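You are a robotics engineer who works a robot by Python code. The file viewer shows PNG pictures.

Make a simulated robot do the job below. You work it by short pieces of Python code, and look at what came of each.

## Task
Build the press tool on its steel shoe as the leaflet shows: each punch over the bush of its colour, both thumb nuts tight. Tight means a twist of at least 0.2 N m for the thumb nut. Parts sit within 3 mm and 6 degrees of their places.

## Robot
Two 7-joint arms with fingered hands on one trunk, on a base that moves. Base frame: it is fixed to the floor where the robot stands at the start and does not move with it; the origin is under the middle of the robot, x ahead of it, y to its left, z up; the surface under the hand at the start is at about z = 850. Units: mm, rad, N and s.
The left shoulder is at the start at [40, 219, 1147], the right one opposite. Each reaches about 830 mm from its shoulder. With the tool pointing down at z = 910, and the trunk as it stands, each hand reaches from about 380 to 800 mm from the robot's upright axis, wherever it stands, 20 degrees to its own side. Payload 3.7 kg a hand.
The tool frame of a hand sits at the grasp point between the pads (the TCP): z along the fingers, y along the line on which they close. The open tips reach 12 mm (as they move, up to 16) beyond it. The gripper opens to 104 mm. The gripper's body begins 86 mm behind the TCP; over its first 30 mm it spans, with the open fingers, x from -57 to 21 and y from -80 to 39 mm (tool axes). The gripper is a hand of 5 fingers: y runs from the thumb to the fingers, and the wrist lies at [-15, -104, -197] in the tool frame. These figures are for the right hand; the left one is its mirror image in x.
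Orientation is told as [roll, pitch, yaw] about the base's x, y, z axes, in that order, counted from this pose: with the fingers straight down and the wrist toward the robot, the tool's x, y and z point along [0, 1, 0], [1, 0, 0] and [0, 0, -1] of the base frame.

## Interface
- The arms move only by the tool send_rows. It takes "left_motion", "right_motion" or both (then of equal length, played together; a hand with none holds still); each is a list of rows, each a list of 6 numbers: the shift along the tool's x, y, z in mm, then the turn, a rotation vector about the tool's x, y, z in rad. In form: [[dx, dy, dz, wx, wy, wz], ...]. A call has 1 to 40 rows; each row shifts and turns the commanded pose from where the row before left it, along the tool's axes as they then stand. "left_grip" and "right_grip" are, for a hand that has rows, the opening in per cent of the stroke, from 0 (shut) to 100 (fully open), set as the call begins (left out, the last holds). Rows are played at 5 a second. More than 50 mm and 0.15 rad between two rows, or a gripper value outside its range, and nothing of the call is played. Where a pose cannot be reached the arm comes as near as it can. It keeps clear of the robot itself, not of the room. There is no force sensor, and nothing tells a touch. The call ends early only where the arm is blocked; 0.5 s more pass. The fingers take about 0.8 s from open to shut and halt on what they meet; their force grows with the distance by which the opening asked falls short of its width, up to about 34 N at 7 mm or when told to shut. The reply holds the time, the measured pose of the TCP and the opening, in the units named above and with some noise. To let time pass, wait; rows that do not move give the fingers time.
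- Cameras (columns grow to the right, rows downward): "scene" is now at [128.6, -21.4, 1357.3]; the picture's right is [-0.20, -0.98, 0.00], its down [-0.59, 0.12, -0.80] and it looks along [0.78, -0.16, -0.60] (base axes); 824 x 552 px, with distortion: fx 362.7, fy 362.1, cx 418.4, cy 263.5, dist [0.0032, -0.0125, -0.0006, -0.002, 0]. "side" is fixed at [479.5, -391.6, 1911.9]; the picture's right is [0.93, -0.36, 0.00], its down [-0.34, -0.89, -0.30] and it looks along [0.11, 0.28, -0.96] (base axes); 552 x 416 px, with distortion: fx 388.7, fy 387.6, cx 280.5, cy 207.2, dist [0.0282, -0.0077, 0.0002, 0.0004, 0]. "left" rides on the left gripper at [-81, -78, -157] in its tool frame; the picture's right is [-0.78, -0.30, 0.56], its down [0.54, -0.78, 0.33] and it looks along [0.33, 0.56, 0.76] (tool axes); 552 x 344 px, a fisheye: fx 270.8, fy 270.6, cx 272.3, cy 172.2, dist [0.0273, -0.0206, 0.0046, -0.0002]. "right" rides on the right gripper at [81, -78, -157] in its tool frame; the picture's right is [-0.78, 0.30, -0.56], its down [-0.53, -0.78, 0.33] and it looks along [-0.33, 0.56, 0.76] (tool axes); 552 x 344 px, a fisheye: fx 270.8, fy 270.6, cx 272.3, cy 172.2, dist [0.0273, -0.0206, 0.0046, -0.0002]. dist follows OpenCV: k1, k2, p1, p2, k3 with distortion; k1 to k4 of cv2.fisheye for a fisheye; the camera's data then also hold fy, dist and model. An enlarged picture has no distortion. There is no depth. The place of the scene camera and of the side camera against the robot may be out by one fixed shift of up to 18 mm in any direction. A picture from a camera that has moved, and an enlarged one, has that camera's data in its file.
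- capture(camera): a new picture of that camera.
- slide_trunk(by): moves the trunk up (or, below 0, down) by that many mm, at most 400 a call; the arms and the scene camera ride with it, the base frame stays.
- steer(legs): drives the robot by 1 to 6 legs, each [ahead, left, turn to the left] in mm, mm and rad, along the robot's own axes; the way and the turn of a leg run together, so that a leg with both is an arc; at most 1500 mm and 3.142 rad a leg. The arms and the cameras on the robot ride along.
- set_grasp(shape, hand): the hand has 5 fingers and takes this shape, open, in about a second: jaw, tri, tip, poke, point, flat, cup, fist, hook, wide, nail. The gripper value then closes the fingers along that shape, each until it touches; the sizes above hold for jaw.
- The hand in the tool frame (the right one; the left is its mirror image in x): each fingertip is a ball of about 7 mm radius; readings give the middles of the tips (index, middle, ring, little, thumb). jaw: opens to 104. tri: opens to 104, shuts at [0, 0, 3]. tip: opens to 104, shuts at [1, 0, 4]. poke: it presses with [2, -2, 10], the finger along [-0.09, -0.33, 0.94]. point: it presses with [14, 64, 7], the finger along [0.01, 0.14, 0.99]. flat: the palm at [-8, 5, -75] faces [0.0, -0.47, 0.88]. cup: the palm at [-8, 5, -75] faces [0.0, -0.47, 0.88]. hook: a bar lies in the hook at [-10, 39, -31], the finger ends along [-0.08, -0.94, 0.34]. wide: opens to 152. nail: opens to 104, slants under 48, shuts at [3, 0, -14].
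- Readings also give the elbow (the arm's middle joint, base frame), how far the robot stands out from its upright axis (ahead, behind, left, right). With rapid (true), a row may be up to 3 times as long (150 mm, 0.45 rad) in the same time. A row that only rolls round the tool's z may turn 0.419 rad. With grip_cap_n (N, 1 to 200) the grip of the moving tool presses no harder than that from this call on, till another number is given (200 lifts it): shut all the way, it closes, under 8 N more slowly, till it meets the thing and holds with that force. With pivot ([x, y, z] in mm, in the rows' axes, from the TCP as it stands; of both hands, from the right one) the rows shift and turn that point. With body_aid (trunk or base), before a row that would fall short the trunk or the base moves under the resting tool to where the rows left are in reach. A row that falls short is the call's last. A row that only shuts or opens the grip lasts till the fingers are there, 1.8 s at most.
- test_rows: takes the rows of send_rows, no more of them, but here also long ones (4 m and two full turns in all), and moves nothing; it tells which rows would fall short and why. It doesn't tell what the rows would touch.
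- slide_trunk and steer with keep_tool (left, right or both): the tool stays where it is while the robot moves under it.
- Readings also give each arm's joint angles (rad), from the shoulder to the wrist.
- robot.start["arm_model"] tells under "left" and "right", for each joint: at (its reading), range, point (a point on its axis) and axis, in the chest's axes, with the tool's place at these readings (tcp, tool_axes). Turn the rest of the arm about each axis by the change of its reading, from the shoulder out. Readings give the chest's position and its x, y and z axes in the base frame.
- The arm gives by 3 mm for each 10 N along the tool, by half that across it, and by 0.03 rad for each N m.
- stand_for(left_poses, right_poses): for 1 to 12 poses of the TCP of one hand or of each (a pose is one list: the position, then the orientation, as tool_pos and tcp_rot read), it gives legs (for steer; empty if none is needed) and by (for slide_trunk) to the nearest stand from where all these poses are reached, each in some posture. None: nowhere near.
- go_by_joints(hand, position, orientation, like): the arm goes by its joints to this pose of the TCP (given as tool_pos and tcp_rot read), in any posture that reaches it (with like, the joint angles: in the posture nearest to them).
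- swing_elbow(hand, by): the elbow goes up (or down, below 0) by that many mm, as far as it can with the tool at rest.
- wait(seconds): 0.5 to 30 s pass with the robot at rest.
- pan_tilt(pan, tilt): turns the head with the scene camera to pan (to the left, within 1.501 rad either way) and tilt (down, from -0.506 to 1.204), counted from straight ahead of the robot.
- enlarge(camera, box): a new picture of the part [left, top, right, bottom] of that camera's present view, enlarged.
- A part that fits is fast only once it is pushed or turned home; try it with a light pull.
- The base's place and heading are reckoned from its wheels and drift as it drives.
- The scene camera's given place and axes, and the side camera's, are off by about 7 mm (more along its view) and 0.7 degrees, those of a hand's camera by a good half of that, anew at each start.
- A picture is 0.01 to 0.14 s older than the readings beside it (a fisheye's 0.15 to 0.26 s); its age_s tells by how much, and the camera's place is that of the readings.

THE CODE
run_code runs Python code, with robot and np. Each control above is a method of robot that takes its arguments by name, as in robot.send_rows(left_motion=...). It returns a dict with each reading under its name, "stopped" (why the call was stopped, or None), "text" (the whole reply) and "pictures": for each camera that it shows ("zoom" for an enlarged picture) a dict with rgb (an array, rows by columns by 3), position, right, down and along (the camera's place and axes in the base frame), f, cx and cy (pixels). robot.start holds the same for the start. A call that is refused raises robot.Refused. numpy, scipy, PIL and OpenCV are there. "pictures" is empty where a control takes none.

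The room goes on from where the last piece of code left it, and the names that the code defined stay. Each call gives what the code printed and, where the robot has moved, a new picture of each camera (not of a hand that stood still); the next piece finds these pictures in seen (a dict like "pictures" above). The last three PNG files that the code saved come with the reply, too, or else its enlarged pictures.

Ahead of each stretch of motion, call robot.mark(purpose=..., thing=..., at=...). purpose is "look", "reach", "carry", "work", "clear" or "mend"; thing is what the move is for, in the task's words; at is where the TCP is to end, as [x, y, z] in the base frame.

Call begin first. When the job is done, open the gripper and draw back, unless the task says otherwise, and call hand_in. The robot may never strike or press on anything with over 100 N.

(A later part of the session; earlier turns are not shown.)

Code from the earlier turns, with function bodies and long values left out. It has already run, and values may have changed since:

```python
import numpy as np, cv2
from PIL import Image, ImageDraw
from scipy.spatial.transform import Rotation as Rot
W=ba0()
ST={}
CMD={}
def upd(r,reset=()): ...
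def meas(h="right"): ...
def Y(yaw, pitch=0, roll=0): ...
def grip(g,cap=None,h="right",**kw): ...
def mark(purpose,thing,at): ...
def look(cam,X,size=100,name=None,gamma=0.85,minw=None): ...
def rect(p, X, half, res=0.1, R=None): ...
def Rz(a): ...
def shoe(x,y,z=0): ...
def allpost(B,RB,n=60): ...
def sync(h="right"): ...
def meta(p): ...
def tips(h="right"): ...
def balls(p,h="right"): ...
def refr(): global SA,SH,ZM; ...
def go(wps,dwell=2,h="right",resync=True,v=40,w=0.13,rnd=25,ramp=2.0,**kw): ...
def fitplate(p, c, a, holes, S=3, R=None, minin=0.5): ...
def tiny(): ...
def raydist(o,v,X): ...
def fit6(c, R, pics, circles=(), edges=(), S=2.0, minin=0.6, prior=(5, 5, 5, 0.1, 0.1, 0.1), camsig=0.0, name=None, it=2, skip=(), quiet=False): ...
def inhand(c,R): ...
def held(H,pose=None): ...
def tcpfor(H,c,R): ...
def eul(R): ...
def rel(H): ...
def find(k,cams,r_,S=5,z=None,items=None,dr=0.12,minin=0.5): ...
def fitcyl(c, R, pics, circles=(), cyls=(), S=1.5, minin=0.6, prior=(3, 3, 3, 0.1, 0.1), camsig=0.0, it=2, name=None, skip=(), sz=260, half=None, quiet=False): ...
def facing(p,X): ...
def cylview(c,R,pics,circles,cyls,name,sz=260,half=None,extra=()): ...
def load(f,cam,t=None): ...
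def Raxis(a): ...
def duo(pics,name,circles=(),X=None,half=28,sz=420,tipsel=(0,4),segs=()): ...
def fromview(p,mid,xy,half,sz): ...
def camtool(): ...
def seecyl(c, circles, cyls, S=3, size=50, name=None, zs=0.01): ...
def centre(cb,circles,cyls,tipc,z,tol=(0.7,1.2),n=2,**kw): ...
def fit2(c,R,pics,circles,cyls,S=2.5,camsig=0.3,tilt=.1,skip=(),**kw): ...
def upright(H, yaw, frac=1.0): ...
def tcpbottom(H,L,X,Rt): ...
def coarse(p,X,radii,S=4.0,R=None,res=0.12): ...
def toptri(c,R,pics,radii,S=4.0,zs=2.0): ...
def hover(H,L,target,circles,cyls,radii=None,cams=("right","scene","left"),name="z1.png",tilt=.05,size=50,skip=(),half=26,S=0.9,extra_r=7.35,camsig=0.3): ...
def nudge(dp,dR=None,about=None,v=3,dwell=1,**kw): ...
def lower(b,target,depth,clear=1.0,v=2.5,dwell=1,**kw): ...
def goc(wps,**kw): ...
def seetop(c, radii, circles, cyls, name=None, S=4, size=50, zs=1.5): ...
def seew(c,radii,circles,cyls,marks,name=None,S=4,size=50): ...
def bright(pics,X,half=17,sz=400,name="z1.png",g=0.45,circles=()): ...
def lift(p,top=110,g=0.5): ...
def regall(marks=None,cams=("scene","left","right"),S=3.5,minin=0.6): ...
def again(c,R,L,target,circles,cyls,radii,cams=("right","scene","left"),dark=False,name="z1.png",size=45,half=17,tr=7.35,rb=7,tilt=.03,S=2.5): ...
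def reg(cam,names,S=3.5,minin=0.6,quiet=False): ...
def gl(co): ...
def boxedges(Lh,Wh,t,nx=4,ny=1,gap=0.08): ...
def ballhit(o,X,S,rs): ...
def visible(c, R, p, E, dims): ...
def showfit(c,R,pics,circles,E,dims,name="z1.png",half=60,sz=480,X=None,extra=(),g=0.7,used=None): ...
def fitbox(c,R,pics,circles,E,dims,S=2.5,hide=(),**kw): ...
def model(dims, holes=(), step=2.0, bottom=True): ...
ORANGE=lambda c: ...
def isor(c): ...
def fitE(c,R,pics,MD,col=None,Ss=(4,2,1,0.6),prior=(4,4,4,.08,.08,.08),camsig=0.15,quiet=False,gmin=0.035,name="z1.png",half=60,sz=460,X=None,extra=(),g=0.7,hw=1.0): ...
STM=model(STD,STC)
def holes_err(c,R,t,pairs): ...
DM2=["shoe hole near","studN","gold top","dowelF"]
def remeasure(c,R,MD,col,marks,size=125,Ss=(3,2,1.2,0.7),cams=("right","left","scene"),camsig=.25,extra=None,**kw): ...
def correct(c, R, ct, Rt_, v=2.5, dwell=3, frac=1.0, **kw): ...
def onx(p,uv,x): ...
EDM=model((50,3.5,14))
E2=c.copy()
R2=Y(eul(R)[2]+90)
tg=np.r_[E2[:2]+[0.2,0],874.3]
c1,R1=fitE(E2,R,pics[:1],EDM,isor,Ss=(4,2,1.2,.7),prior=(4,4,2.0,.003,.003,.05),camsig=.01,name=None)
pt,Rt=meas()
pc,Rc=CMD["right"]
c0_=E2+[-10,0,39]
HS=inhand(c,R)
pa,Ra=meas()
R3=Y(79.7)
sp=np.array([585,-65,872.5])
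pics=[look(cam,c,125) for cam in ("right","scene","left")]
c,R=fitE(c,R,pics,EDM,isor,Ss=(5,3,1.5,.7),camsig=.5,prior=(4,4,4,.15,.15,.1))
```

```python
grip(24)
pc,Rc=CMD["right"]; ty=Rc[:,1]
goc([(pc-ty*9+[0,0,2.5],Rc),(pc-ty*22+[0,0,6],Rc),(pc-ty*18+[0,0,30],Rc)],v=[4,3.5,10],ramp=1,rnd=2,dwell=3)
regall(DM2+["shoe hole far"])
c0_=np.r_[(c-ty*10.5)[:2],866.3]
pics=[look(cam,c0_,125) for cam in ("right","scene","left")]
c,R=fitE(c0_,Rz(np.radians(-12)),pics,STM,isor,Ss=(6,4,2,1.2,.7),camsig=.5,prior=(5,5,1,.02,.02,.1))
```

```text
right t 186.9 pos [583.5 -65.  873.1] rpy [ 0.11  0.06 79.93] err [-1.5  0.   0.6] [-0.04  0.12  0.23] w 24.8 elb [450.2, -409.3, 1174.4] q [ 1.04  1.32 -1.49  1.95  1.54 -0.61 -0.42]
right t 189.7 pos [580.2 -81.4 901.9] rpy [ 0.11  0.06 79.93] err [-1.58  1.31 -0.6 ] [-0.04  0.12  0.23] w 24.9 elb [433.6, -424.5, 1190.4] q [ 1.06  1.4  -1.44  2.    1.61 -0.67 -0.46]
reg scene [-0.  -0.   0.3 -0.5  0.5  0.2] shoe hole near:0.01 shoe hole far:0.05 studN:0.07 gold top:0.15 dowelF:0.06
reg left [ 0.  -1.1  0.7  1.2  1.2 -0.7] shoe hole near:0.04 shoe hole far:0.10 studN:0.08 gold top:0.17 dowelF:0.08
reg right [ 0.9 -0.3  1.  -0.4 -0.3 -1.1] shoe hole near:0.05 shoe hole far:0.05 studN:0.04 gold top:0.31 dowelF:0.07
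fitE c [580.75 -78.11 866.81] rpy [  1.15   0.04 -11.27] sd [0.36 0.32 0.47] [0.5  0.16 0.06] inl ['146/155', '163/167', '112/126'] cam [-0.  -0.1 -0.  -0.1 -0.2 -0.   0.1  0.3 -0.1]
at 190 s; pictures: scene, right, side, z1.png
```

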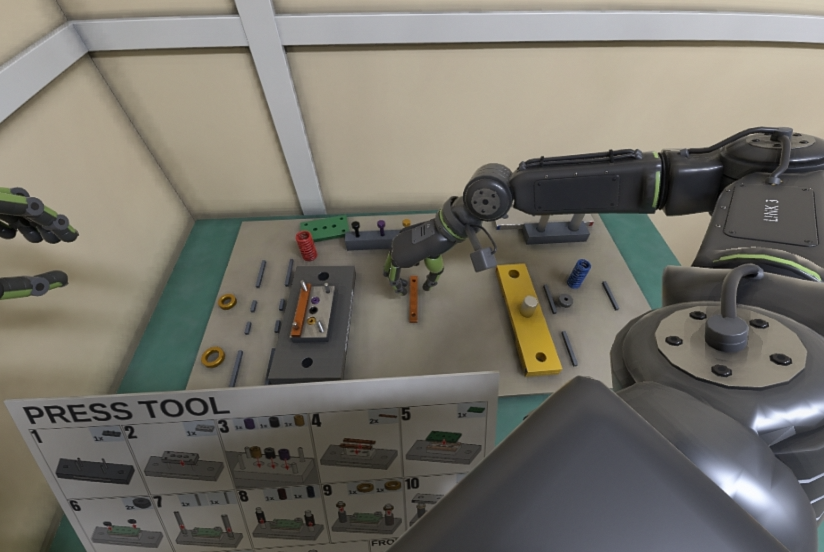

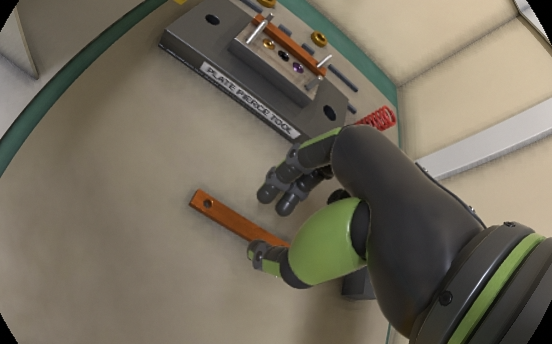

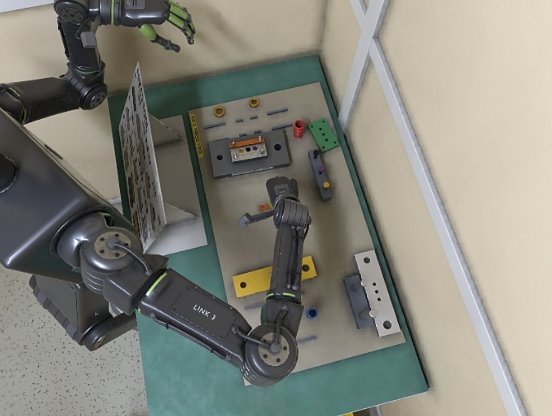

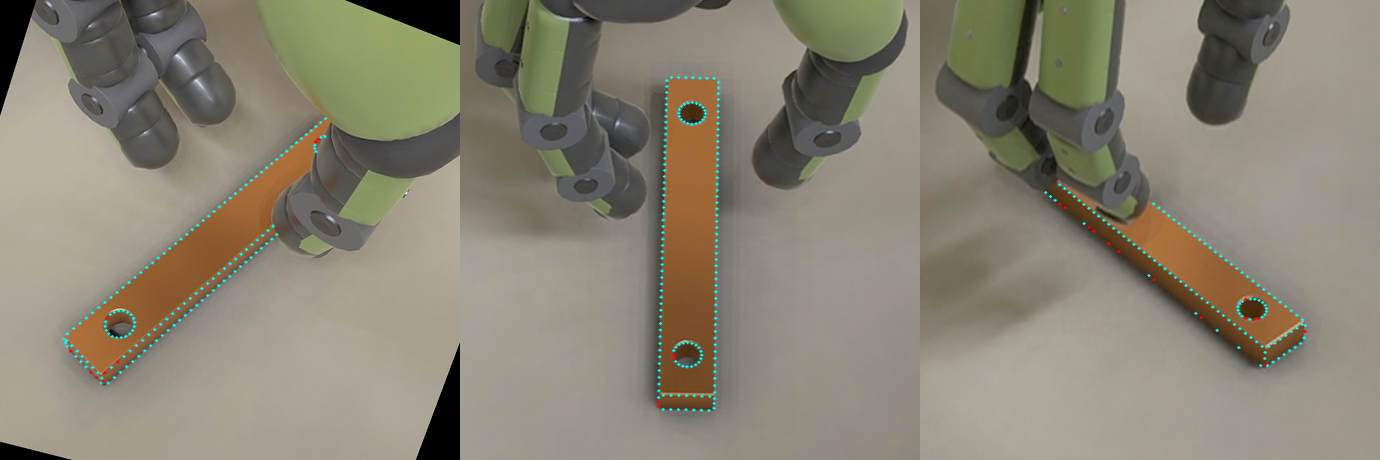

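```python
S2=c.copy(); a2=np.radians(eul(R)[2]); R2=Y(eul(R)[2]+90)
pc,Rc=CMD["right"]; off=camtool()[0]-pc; print(off)
tg=S2-R2@[3,-0.8,-14.5]-[off[0],off[1],0]; tg[2]=851.3
mark("reach","orange strip",tg)
upd(robot.set_grasp(shape="nail",hand="right"))
goc([(tg+[0,0,30],R2),(tg+[0,0,14],R2),(tg,R2)],v=[5,8,6],ramp=1,rnd=3,grip=25,cap=20,dwell=3)
print(np.round(ST["right_fingertips"],1))
regall(DM2+["shoe hole far"],cams=("right",))
pt,Rt=camtool(); print("in hand",Rt.T@(S2-pt))
pics=[look(cam,S2+[0,0,5],100) for cam in ("right","left","scene")]
duo(pics,"z1.png",circles=[(S2+Rz(a2)@[-38,0,0],3.6)],X=S2+[0,0,2],half=48,sz=460)
```

```text
[-0.55  2.1  -0.8 ]
right t 193.4 pos [584.3 -80.5 853.1] rpy [-0.23 -0.06 78.84] err [-0.09 -0.49  1.8 ] [ 0.01 -0.24  0.11] w 26.2 elb [440.1, -414.7, 1171.9] q [ 0.97  1.33 -1.48  1.92  1.54 -0.55 -0.46]
[[  1.7  20.  -13.8]
 [ -9.1  -4.9 -46.8]
 [-25.5  -6.6 -54.8]
 [-36.3  -7.4 -61.2]
 [  2.5 -20.5 -14.5]]
reg right [ 0.2 -1.3  0.  -1.4  0.9 -1.6] shoe hole far:0.05 gold top:0.11 dowelF:0.30
in hand [  3.61   0.73 -13.12]
at 193 s; pictures: scene, right, side, z1.png
```

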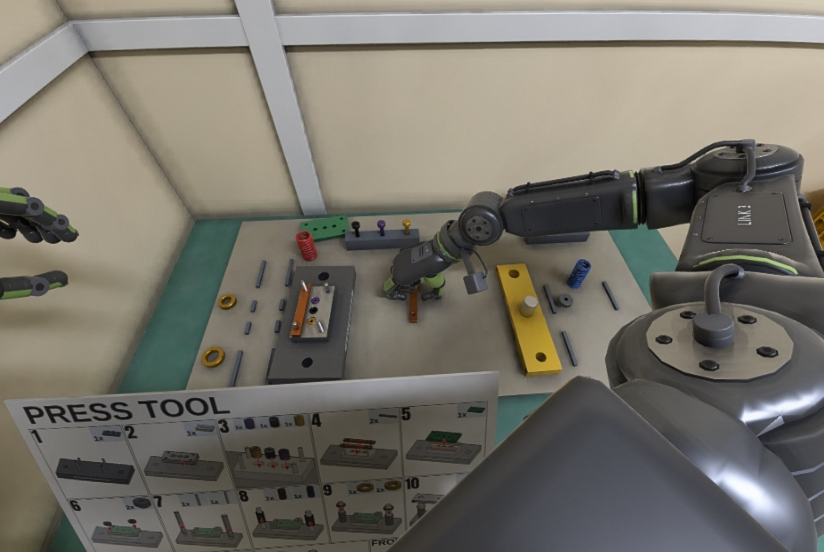

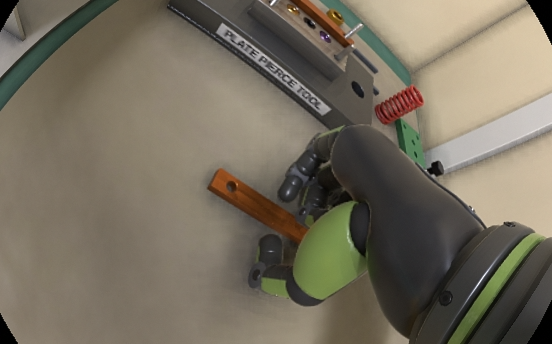

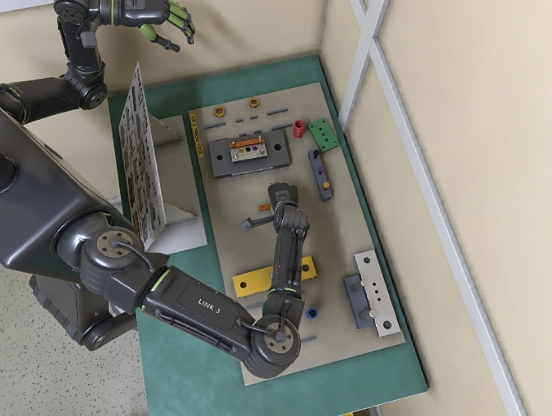

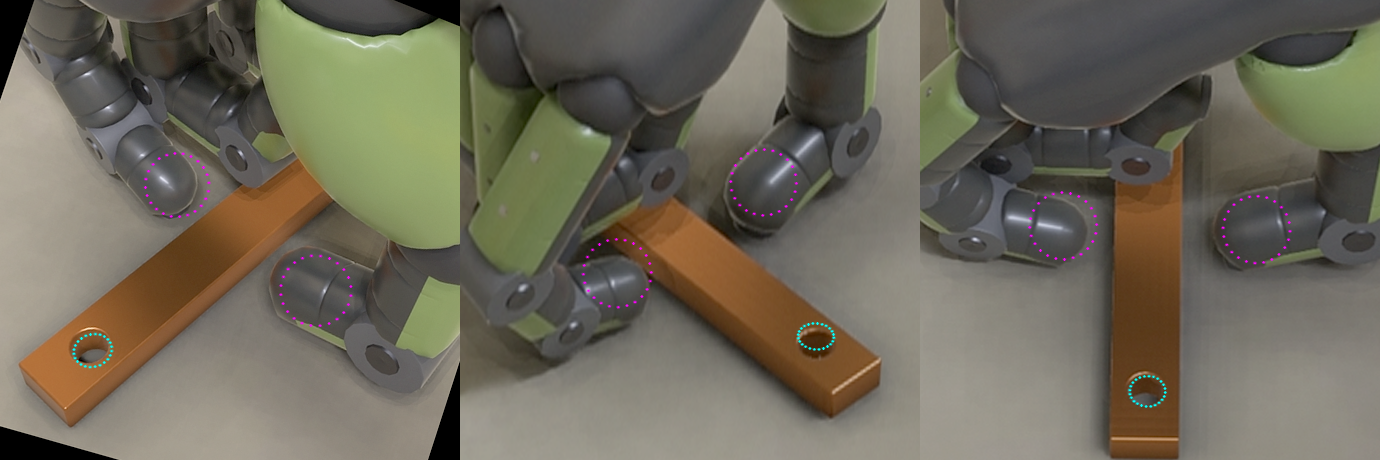

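```python
grip(0,cap=6)
print(np.round(ST["right_fingertips"],1))
mark("carry","orange strip",shoe(0,-19,45))
pc,Rc=CMD["right"]
goc([(pc+[0,0,30],Rc)],v=8,dwell=3)
print(np.round(ST["right_fingertips"],1))
c,R=remeasure(S2+[0,0,28],Rz(a2),STM,isor,DM2+["shoe hole far"],Ss=(5,3,1.5,.7),extra=[],camsig=.4)
HS=inhand(c,R); print(HS[0])
```

```text
right t 194.7 pos [584.5 -80.6 853.1] rpy [-0.23 -0.06 78.84] err [ 0.11 -0.59  1.8 ] [ 0.01 -0.24  0.11] w 10.8 elb [440.1, -414.7, 1171.9] q [ 0.97  1.33 -1.48  1.92  1.54 -0.55 -0.46]
[[  3.6  11.3 -14.5]
 [ -8.7  -4.2 -49.6]
 [-25.1  -6.9 -56.6]
 [-35.8  -8.2 -63. ]
 [  2.9 -14.2 -14.4]]
right t 196.7 pos [582.6 -79.6 881.6] rpy [-0.23 -0.06 78.84] err [-1.79  0.41  0.3 ] [ 0.01 -0.24  0.11] w 9.3 elb [434.6, -421.3, 1184.2] q [ 1.01  1.37 -1.45  1.98  1.56 -0.62 -0.43]
[[  3.3  10.6 -12.5]
 [ -8.8  -1.6 -58.8]
 [-24.3  -4.1 -65.8]
 [-36.9  -6.  -69.7]
 [  2.9 -14.2 -14.4]]
reg right [ 1.2 -0.6  0.5  0.6  1.6 -1.9] shoe hole near:0.03 shoe hole far:0.08 studN:0.06 gold top:0.36
reg left [ 0.1 -1.1  0.7  1.3  1.1 -0.7] shoe hole near:0.04 shoe hole far:0.09 studN:0.08 gold top:0.19 dowelF:0.07
reg scene [-0.   0.   0.3 -0.5  0.5  0.1] shoe hole near:0.01 shoe hole far:0.03 studN:0.04 gold top:0.15 dowelF:0.05
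fitE c [579.08 -79.53 896.23] rpy [ -0.4   -0.95 -10.7 ] sd [0.32 0.26 0.47] [0.85 0.25 0.1 ] inl ['94/128', '108/124', '63/69'] cam [-0.1 -0.2  0.   0.1  0.2 -0.  -0.   0.  -0. ]
[  3.41  -0.6  -14.65]
at 197 s; pictures: scene, right, side, z1.png
```

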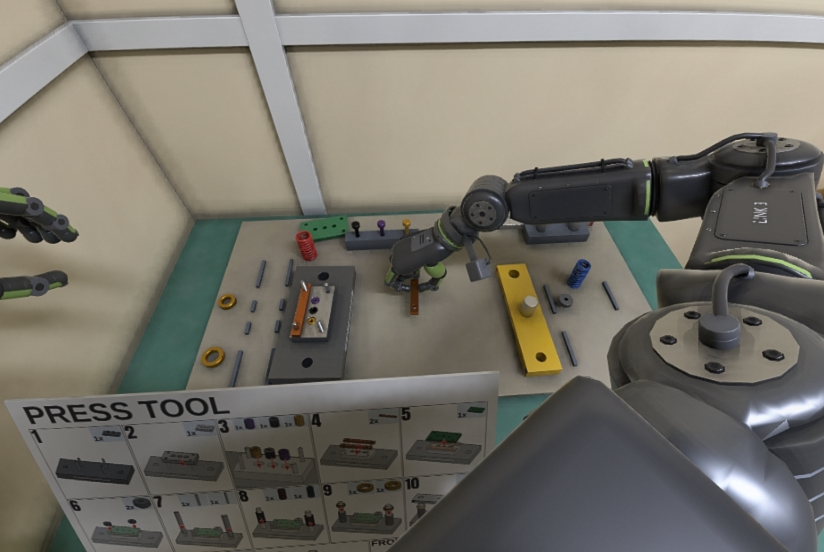

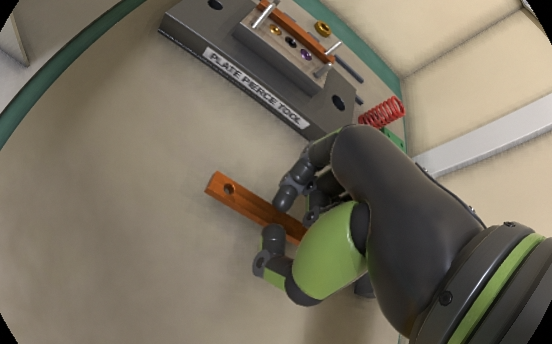

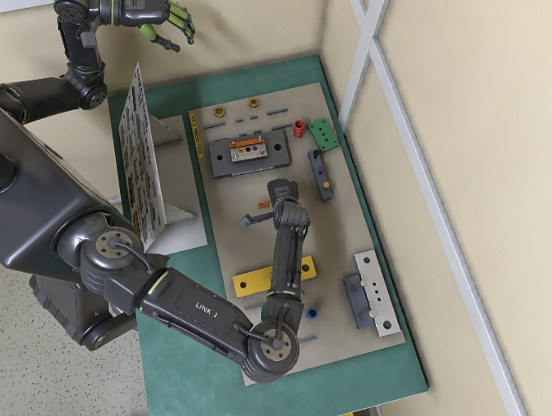

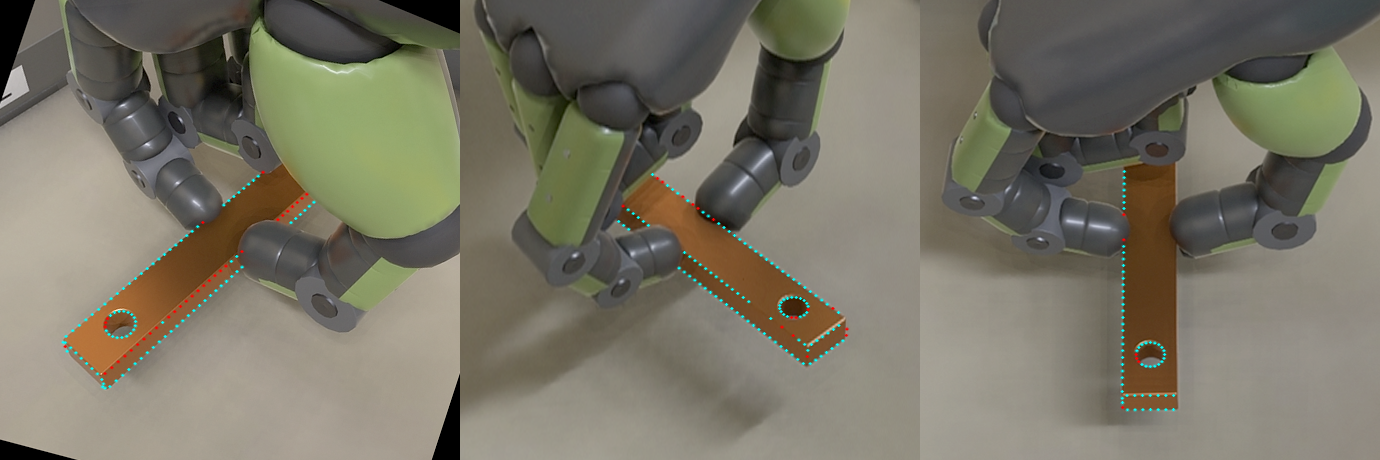

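```python
c,R=fitE(c,R@Rot.from_euler("x",-3,degrees=True).as_matrix(),PICS,STM,isor,Ss=(1.5,1,.6),camsig=.4,name=None)
HS=inhand(c,R)
mid2=(W["studN"]+W["dowelF"])/2; aQ=np.arctan2(*(W["dowelF"]-W["studN"])[[1,0]]); print(mid2,np.degrees(aQ))
p1,R1=tcpfor(HS,np.r_[mid2[:2],933+7+5],Rz(aQ)); p1=p1-[-1.5,0.5,0]
pa,Ra=meas()
mark("carry","orange strip",p1)
go([(np.array([pa[0]-4,pa[1]+25,945]),Ra),(p1+[0,-25,16],R1),(p1+[0,0,9],R1),(p1,R1)],v=[25,30,14,6],rnd=20,dwell=3)
DM4=["shoe hole near","gold top","dowelN"]
regall(DM4,cams=("right",))
c,R=held(HS,camtool())
c,R=remeasure(c,R,STM,isor,DM4,Ss=(4,2,1.2,.7))
P2=[((-38,0),"studN"),((38,0),"dowelF")]
holes_err(c,R,7,P2)
```

```text
fitE c [579.06 -79.45 896.23] rpy [ -2.53  -0.88 -10.67] sd [0.32 0.26 0.47] [0.87 0.26 0.1 ] inl ['102/127', '88/124', '65/69'] cam [-0.1 -0.2  0.   0.1  0.1  0.  -0.   0.1 -0. ]
[560.06  76.44 928.53] -10.315113887750693
right t 199.8 pos [566.3  77.1 930.7] rpy [ 0.8  -2.41 79.18] err [1.31 0.62 0.35] [-0.14  0.16  0.  ] w 8.5 elb [511.2, -323.0, 1152.8] q [ 1.18  0.98 -1.43  1.98  1.24 -0.8   0.11]
reg right [ 0.3 -1.1 -0.   0.5  0.2 -0.1] shoe hole near:0.01 dowelN:0.01
reg right [ 0.3 -1.1 -0.   0.5  0.2 -0.1] shoe hole near:0.01 dowelN:0.01
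reg left [ 0.7 -0.8  0.3  1.2 -1.  -1.7] shoe hole near:0.02 gold top:0.13 dowelN:0.34
reg scene [ 0.1  0.1  0.1 -0.7  0.8  1. ] shoe hole near:0.09 dowelN:0.10
fitE c [562.69  76.86 943.39] rpy [  1.03   0.26 -13.44] sd [0.23 0.17 0.35] [0.65 0.24 0.1 ] inl ['107/130', '101/123', '101/111'] cam [ 0.  -0.  -0.  -0.  -0.   0.   0.   0.1  0. ]
   studN hole bottom minus pin top [3.05 2.59 3.58]
   dowelF hole bottom minus pin top [ 2.2  -1.47 12.14]
at 200 s; pictures: scene, right, side, z1.png
```

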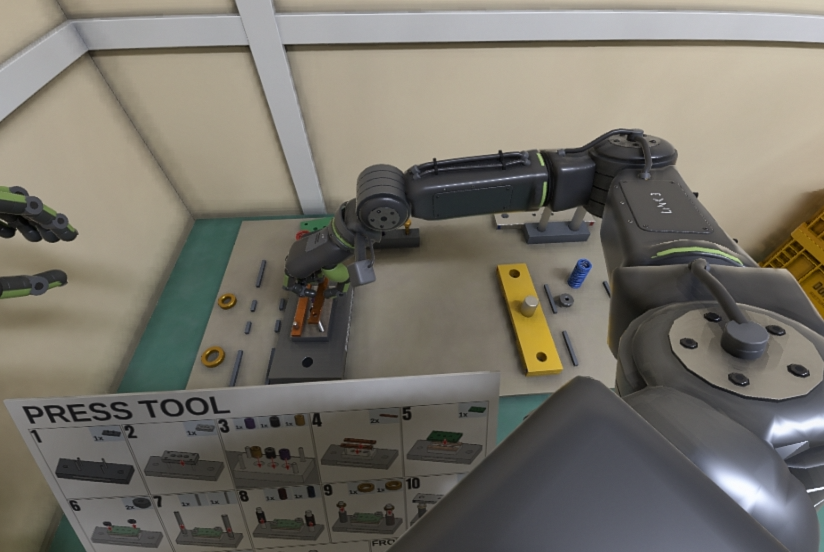

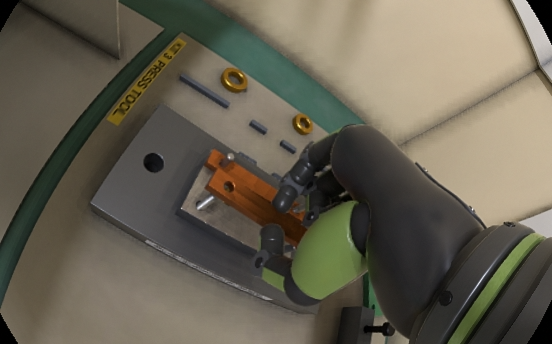

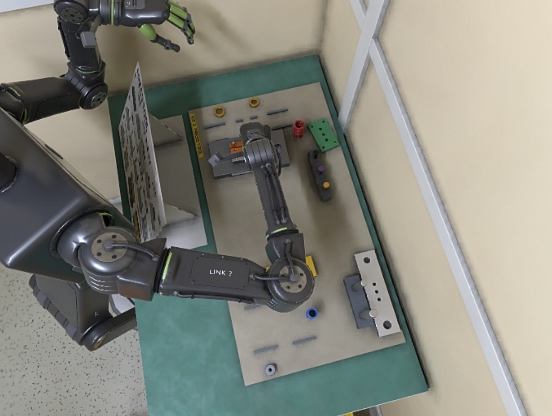

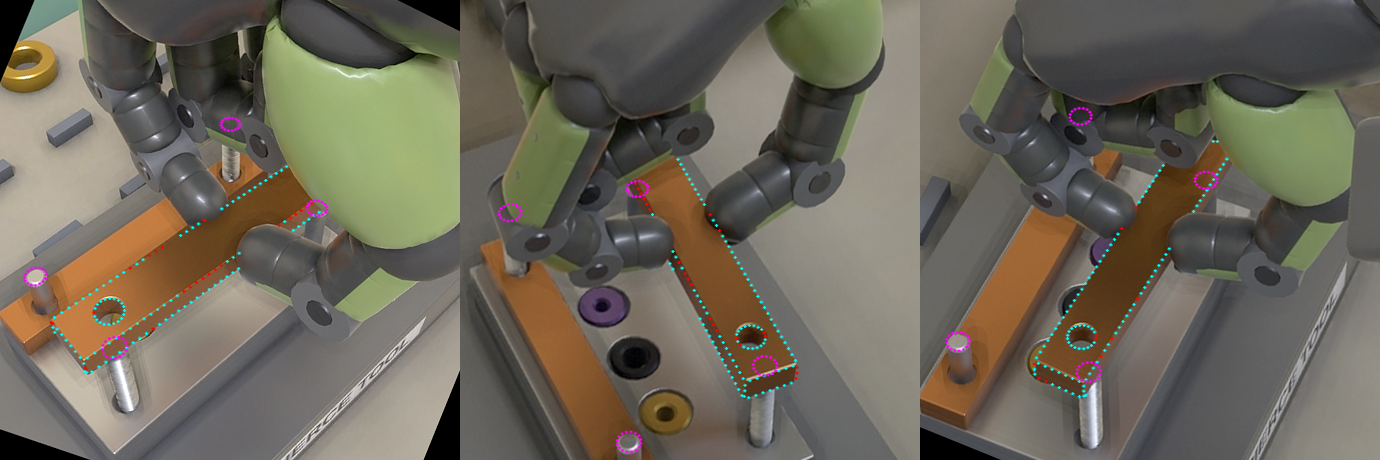

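```python
ct=np.r_[mid2[:2],933+7+2.0]
dY=Rz(aQ-np.radians(eul(R)[2]))
correct(c,R,ct,dY@R)
c,R=remeasure(ct,dY@R,STM,isor,DM4)
holes_err(c,R,7,P2)
```

```text
right t 201.1 pos [563.4  76.8 929.3] rpy [ 0.86 -2.35 82.05] err [1.05 0.55 0.34] [-0.2   0.21 -0.26] w 8.5 elb [512.5, -323.2, 1156.1] q [ 1.19  0.98 -1.44  1.97  1.3  -0.79  0.03]
reg right [ 0.6 -1.7  0.1  0.7  0.4  0. ] shoe hole near:0.00 dowelN:0.01
reg left [ 0.9 -0.9  0.2  1.3 -1.1 -0.8] shoe hole near:0.02 gold top:0.15 dowelN:0.40
reg scene [ 0.2  0.  -0.2 -0.4  0.4  0.1] shoe hole near:0.06 dowelN:0.06
fitE c [559.74  76.8  943.12] rpy [  0.99  -0.23 -10.79] sd [0.22 0.17 0.36] [0.64 0.26 0.11] inl ['119/130', '100/130', '110/112'] cam [ 0.  0. -0.  0.  0.  0. -0. -0.  0.]
   studN hole bottom minus pin top [-0.21  0.78  2.99]
   dowelF hole bottom minus pin top [-0.32  0.17 12.2 ]
at 201 s; pictures: scene, right, side, z1.png
```

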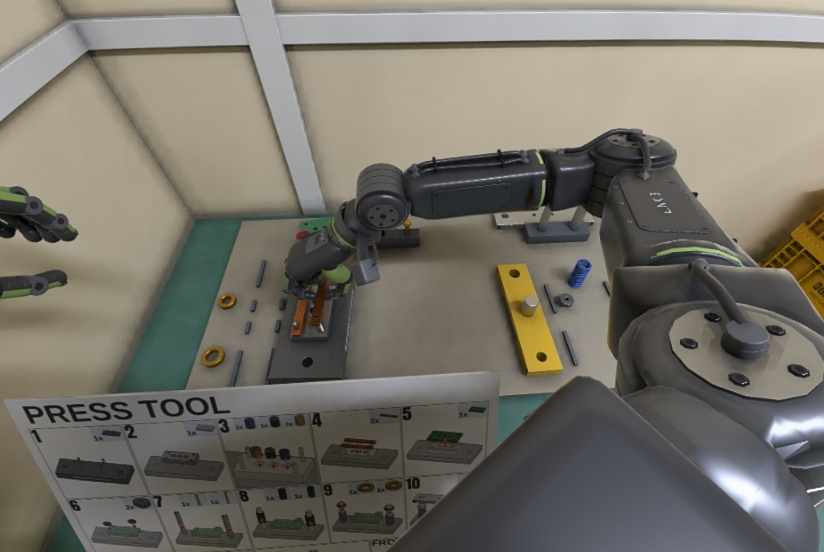

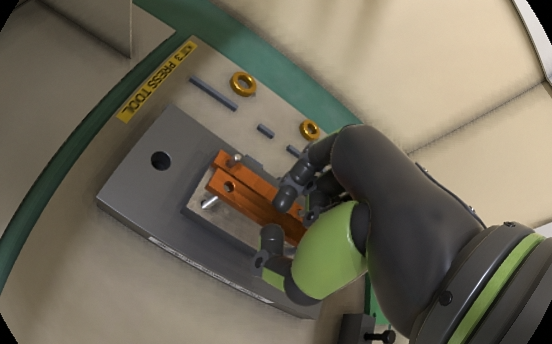

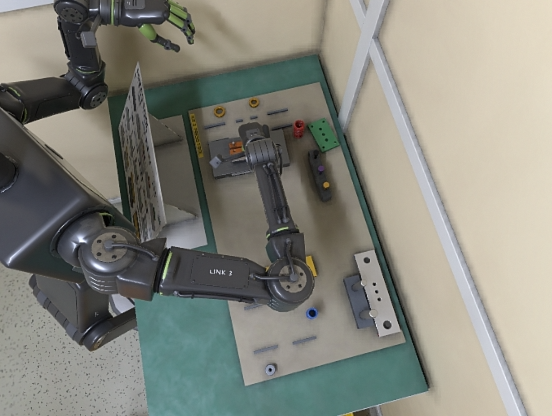

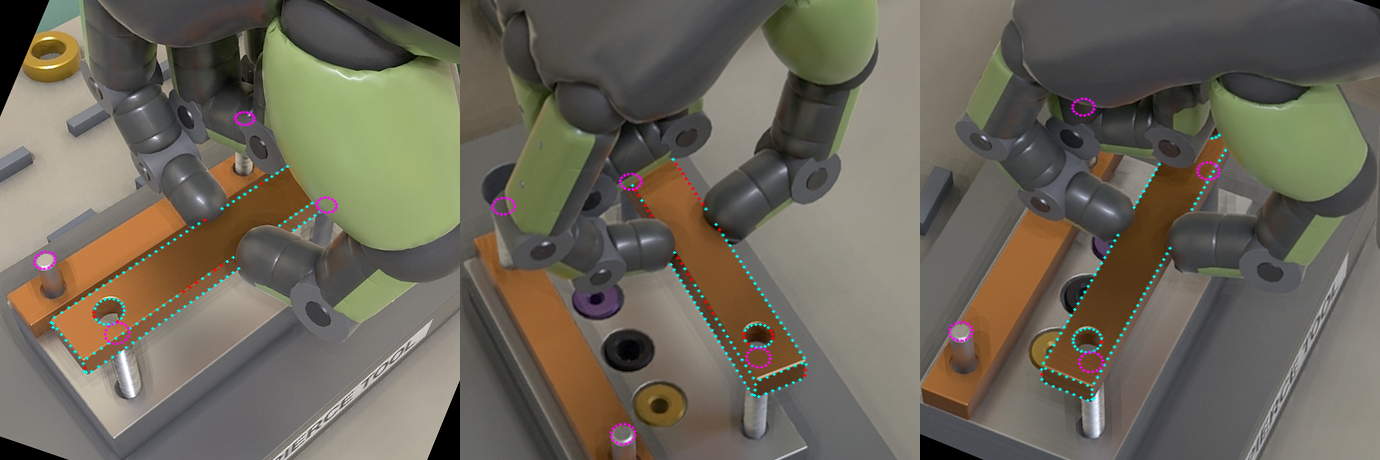

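```python
dY=Rz(np.radians(0.3)); pc,Rc=CMD["right"]
goc([(pc+[0.2,-0.7,-2],dY@Rc),(pc+[0.2,-0.8,-10],dY@Rc)],v=[2,3],ramp=1,rnd=0,dwell=2)
c,R=remeasure(c+[0,-.6,-10],R,STM,isor,DM4)
holes_err(c,R,7,P2)
e_=c+R@[38,0,-7]-W["dowelF"]
if abs(eul(R)[1])<3 and np.linalg.norm(e_[:2])<1.3:
    nudge([0,-0.5*e_[1],-13],v=4,dwell=2)
    c,R=remeasure(c+[0,0,-13],R,STM,isor,DM4)
    holes_err(c,R,7,P2)
```

```text
right t 202.7 pos [563.4  76.5 919.6] rpy [ 0.92 -2.41 82.45] err [0.85 1.05 0.64] [-0.14  0.26 -0.16] w 8.5 elb [510.2, -326.3, 1151.9] q [ 1.17  0.98 -1.44  1.96  1.3  -0.78  0.  ]
reg right [ 0.3 -0.3  0.   0.  -0.1 -0.1] shoe hole near:0.05 gold top:1.34 dowelN:0.11
reg left [ 1.  -0.9  0.2  1.3 -1.  -0.9] shoe hole near:0.02 gold top:0.15 dowelN:0.34
reg scene [ 0.2  0.  -0.2 -0.3  0.4  0.5] shoe hole near:0.11 gold top:0.08 dowelN:0.09
fitE c [559.38  75.05 933.14] rpy [  1.71   2.46 -11.21] sd [0.22 0.17 0.34] [0.64 0.23 0.1 ] inl ['115/131', '108/131', '106/113'] cam [ 0.1 -0.1 -0.   0.   0.   0.  -0.1  0.1 -0. ]
   studN hole bottom minus pin top [-0.79 -0.55 -5.2 ]
   dowelF hole bottom minus pin top [-1.08 -1.7   0.44]
at 203 s; pictures: scene, right, side, z1.png
```

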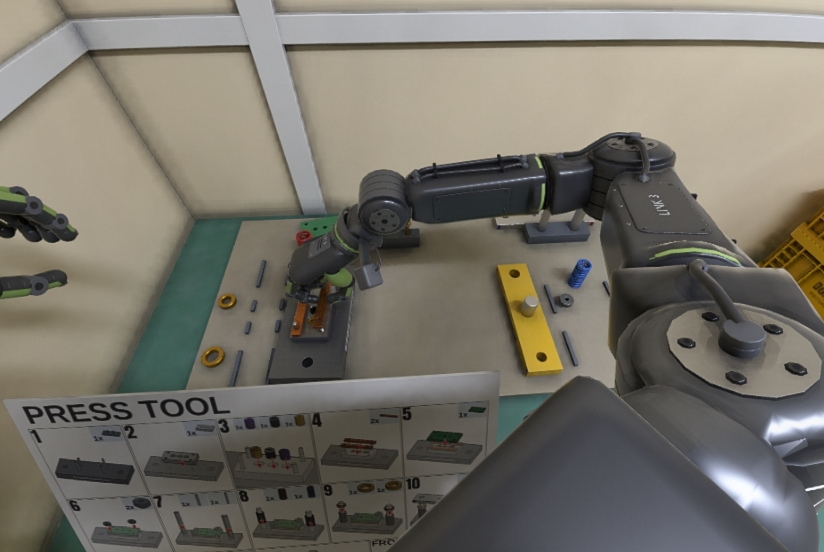

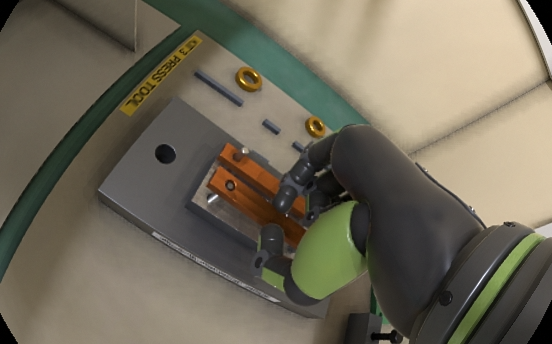

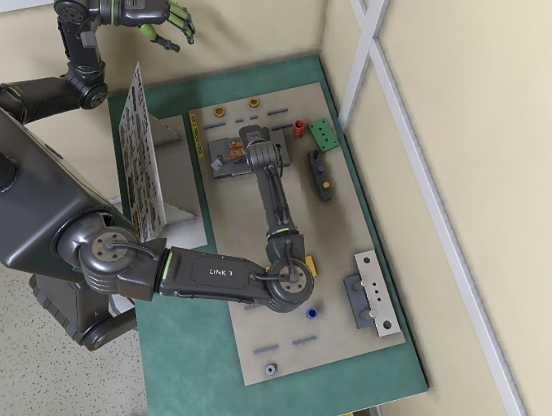

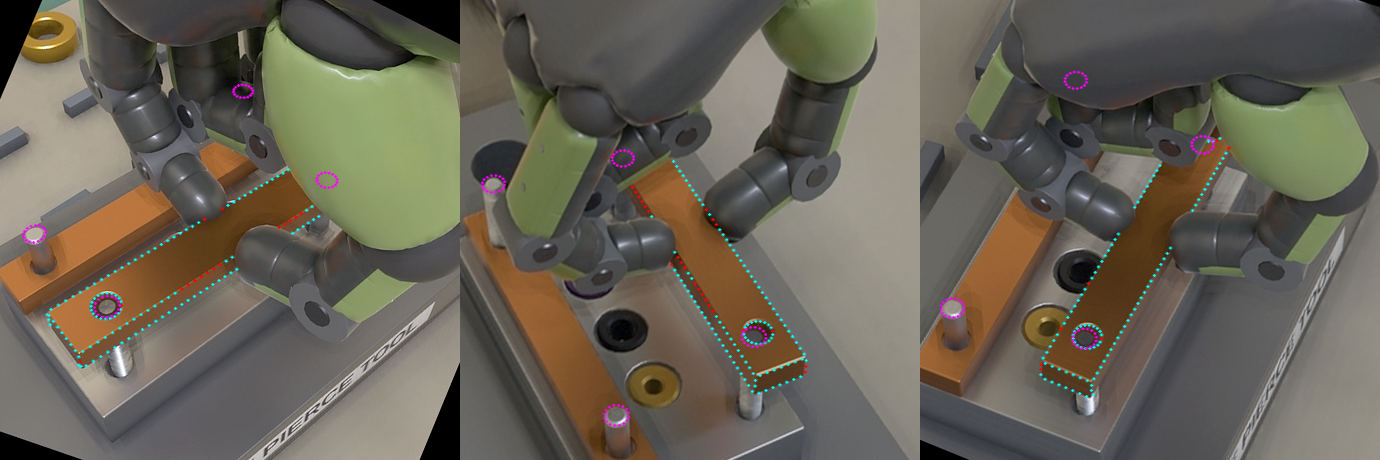

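```python
dY=Rz(np.radians(0.9)); pc,Rc=CMD["right"]
goc([(pc+[0.9,1.1,0.6],dY@Rc),(pc+[0.9,1.2,-5],dY@Rc)],v=[1,2.5],ramp=1,rnd=0,dwell=2)
c,R=remeasure(c+[0.9,1.1,-5],dY@R,STM,isor,["shoe hole near","dowelN"])
holes_err(c,R,7,P2)
```

```text
right t 204.1 pos [564.3  77.1 913.8] rpy [ 1.15 -2.35 83.31] err [ 0.85  0.45 -0.16] [-0.17  0.49 -0.19] w 8.5 elb [505.5, -320.8, 1149.2] q [ 1.16  0.97 -1.44  1.94  1.31 -0.76 -0.03]
reg right [ 0.9 -0.7 -0.3  0.3  0.4 -0.3] shoe hole near:0.02 dowelN:0.02
reg left [ 0.8 -0.5  1.   0.2 -0.5 -2.7] shoe hole near:0.07 dowelN:0.07
reg scene [ 0.1 -0.  -0.2 -0.1  0.3  0. ] shoe hole near:0.06 dowelN:0.06
fitE c [559.93  75.93 926.95] rpy [  3.39   1.85 -10.23] sd [0.22 0.17 0.35] [0.63 0.25 0.11] inl ['115/129', '102/127', '100/108'] cam [ 0.  -0.1 -0.1  0.1  0.   0.1 -0.1  0.1 -0. ]
   studN hole bottom minus pin top [ -0.27  -0.12 -11.79]
   dowelF hole bottom minus pin top [-0.29 -0.01 -5.34]
at 204 s; pictures: scene, right, side, z1.png
```

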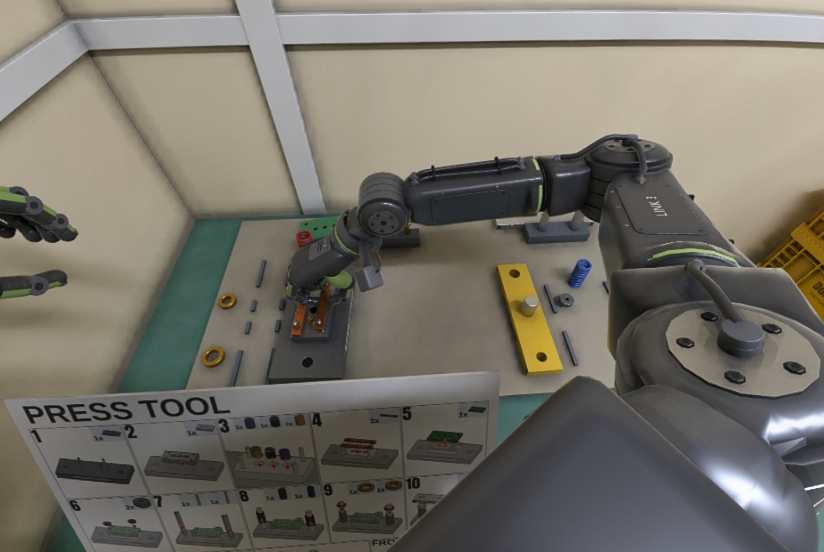

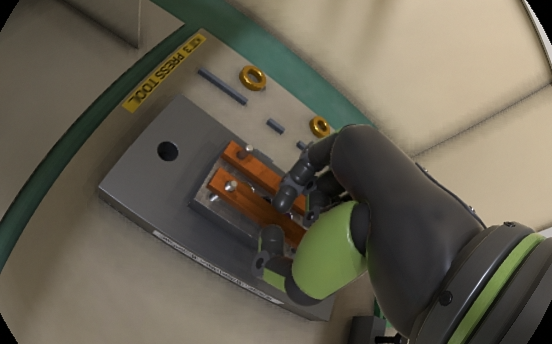

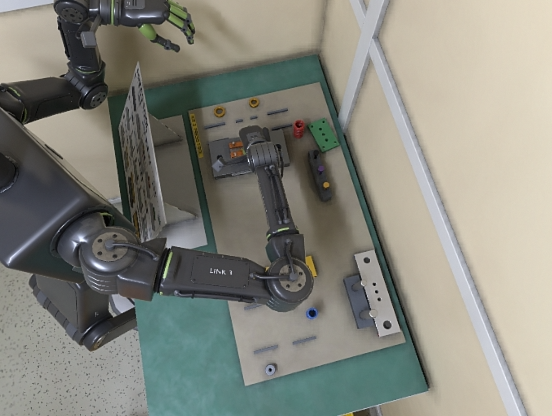

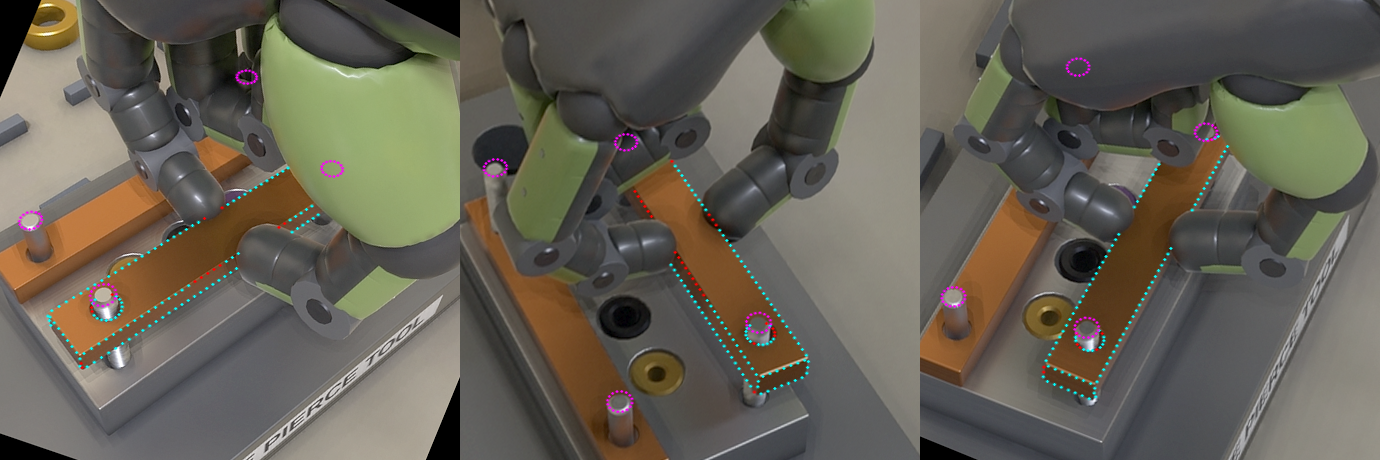

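```python
nudge([0.2,0,-6],v=4,dwell=0)
mark("clear","orange strip",meas()[0])
grip(25)
c,R=remeasure(np.r_[mid2[:2],909.4],Rz(aQ),STM,isor,["shoe hole near","dowelN","studN"],Ss=(4,2,1.2,.7))
```

```text
right t 205.0 pos [564.8  76.1 907.5] rpy [ 1.09 -2.58 83.31] err [ 1.15 -0.55 -0.46] [ 0.05  0.41 -0.19] w 8.5 elb [508.7, -322.3, 1145.5] q [ 1.15  0.97 -1.45  1.93  1.31 -0.75 -0.04]
right t 206.3 pos [563.2  76.3 907.5] rpy [ 1.2  -2.41 83.31] err [-0.45 -0.35 -0.46] [-0.11  0.54 -0.19] w 26.0 elb [508.3, -322.6, 1147.6] q [ 1.15  0.97 -1.45  1.93  1.31 -0.75 -0.04]
reg right [-0.2 -0.6 -0.1  0.1  0.4 -0.3] shoe hole near:0.03 dowelN:0.04 studN:0.04
reg left [ 1.  -0.8  0.8  0.9 -0.3 -0.9] shoe hole near:0.06 dowelN:0.26 studN:0.10
reg scene [ 0.   0.1  0.  -0.3  0.5  0.4] shoe hole near:0.03 dowelN:0.12 studN:0.09
fitE c [560.68  76.32 910.1 ] rpy [ -1.18  -0.09 -10.81] sd [0.22 0.16 0.36] [0.63 0.2  0.09] inl ['118/138', '74/100', '112/125'] cam [ 0.  -0.1 -0.   0.1  0.   0.  -0.1  0.  -0. ]
at 206 s; pictures: scene, right, side, z1.png
```

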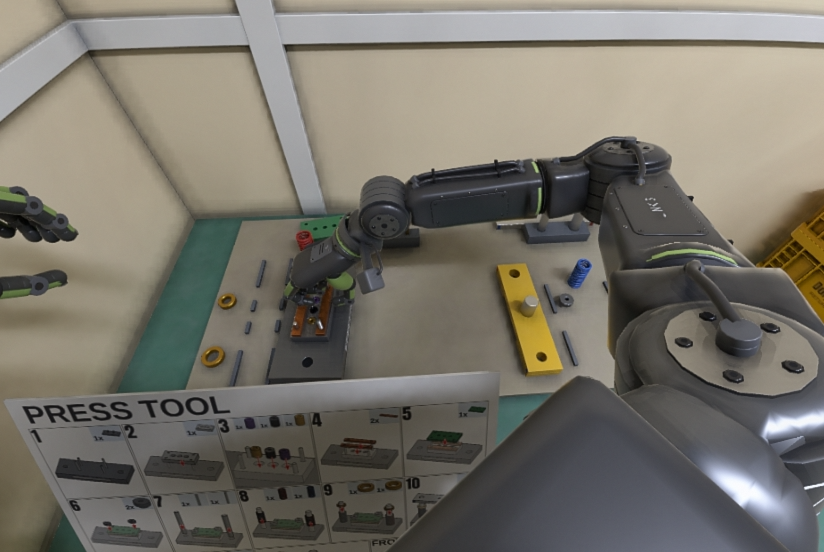

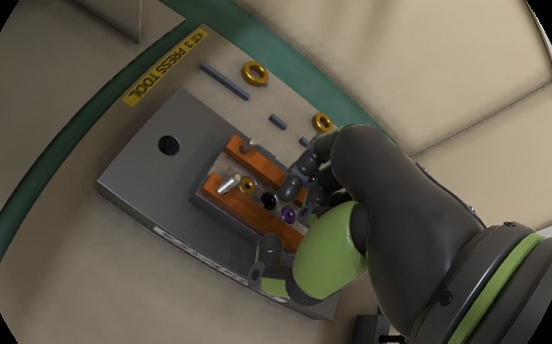

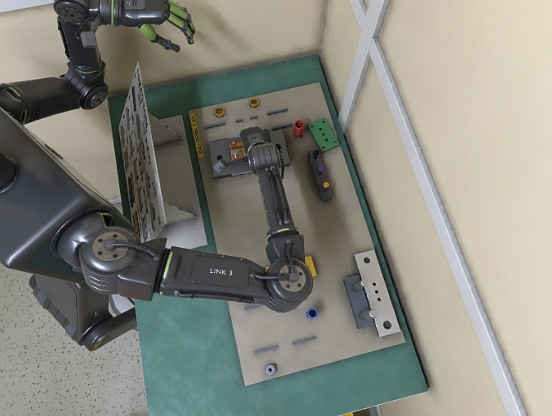

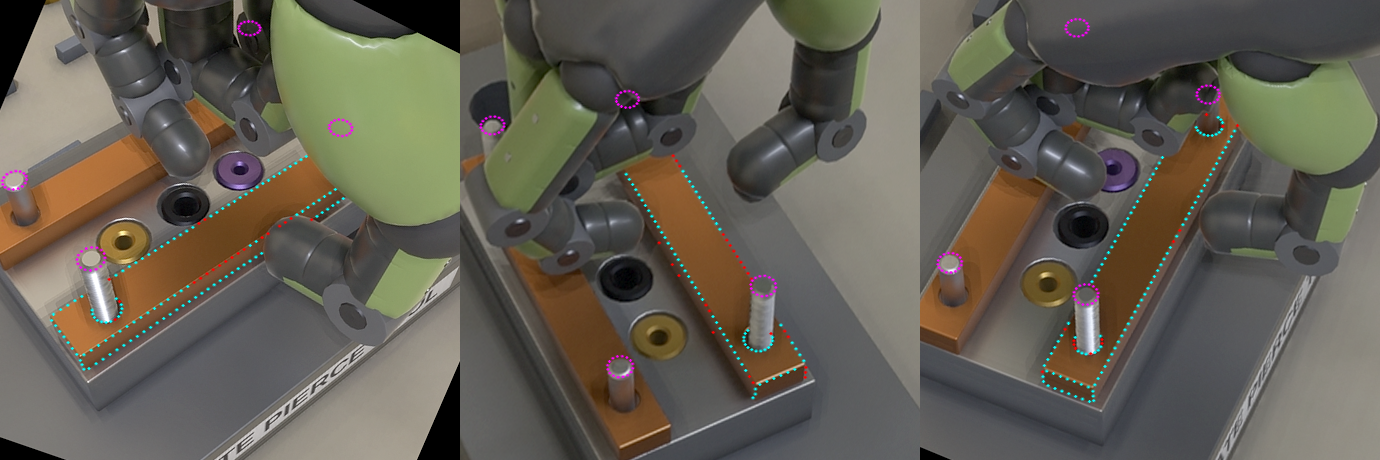

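```python
def isgr(c): return (c[...,1]>1.25*c[...,0])&(c[...,1]>1.12*c[...,2])
GC=[(38,19,0,3.6),(38,-19,0,3.6),(-38,19,0,3.6),(-38,-19,0,3.6),(0,0,0,4.6),(20,0,0,4.6),(-20,0,0,4.6)]
G0=np.array([792,76.5,869.2]); aG=np.radians(-86)
reg("left",["shoe hole near","dowelN","studN","studF","black punch","purple punch","gold punch"]); reg("scene",["shoe hole near","dowelN","studN","black punch","purple punch","gold punch"])
pics=[look(cam,G0,150) for cam in ("left","scene","side")]
for t_ in (8,9,10,11):
    c,R=fitE(G0,Rz(aG),pics,model((50,29,t_),GC),isgr,Ss=(4,2,1.2,.7),prior=(4,4,2,.003,.003,.05),camsig=(.5,.5,1),name="z1.png" if t_==10 else None,half=70)
im=rect(pics[0],c,60,0.125,R); Image.fromarray((255*(im/255.)**.7).astype(np.uint8)[160:800]).save("z2.png")
look("left",G0+[20,0,30],230,"z3.png")
```

```text
reg left [-0.6  0.6  1.3  4.8  4.  -2.3] shoe hole near:0.04 dowelN:0.29 studN:0.17 studF:0.27 black punch:0.39 purple punch:0.10
reg scene [ 0.   0.1  0.1 -0.3  0.5  0.3] shoe hole near:0.02 dowelN:0.10 studN:0.09
fitE c [792.15  75.46 869.03] rpy [ -0.01  -0.01 -86.66] sd [0.52 0.34 0.5 ] [0.08 0.09 0.06] inl ['237/305', '181/189', '348/396'] cam [-0.1  0.8  0.1 -0.  -0.6  0.   0.4 -0.6 -0.4]
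fitE c [792.11  75.53 868.97] rpy [  0.04   0.01 -86.64] sd [0.51 0.34 0.5 ] [0.08 0.09 0.06] inl ['246/303', '180/189', '373/395'] cam [ 0.1  0.8 -0.  -0.1 -0.5 -0.   0.1 -1.   0.3]
fitE c [792.6   75.52 868.53] rpy [  0.02  -0.01 -86.63] sd [0.51 0.34 0.49] [0.08 0.09 0.06] inl ['229/305', '180/187', '351/397'] cam [-0.1  0.9 -0.  -0.  -0.6 -0.1  0.3 -1.3  0.5]
fitE c [792.41  75.52 868.69] rpy [  0.03   0.01 -86.63] sd [0.51 0.34 0.5 ] [0.08 0.09 0.06] inl ['224/275', '178/183', '303/383'] cam [-0.   0.9 -0.  -0.  -0.6 -0.   0.2 -1.1  0.4]
at 206 s; pictures: z1.png, z2.png, z3.png
```

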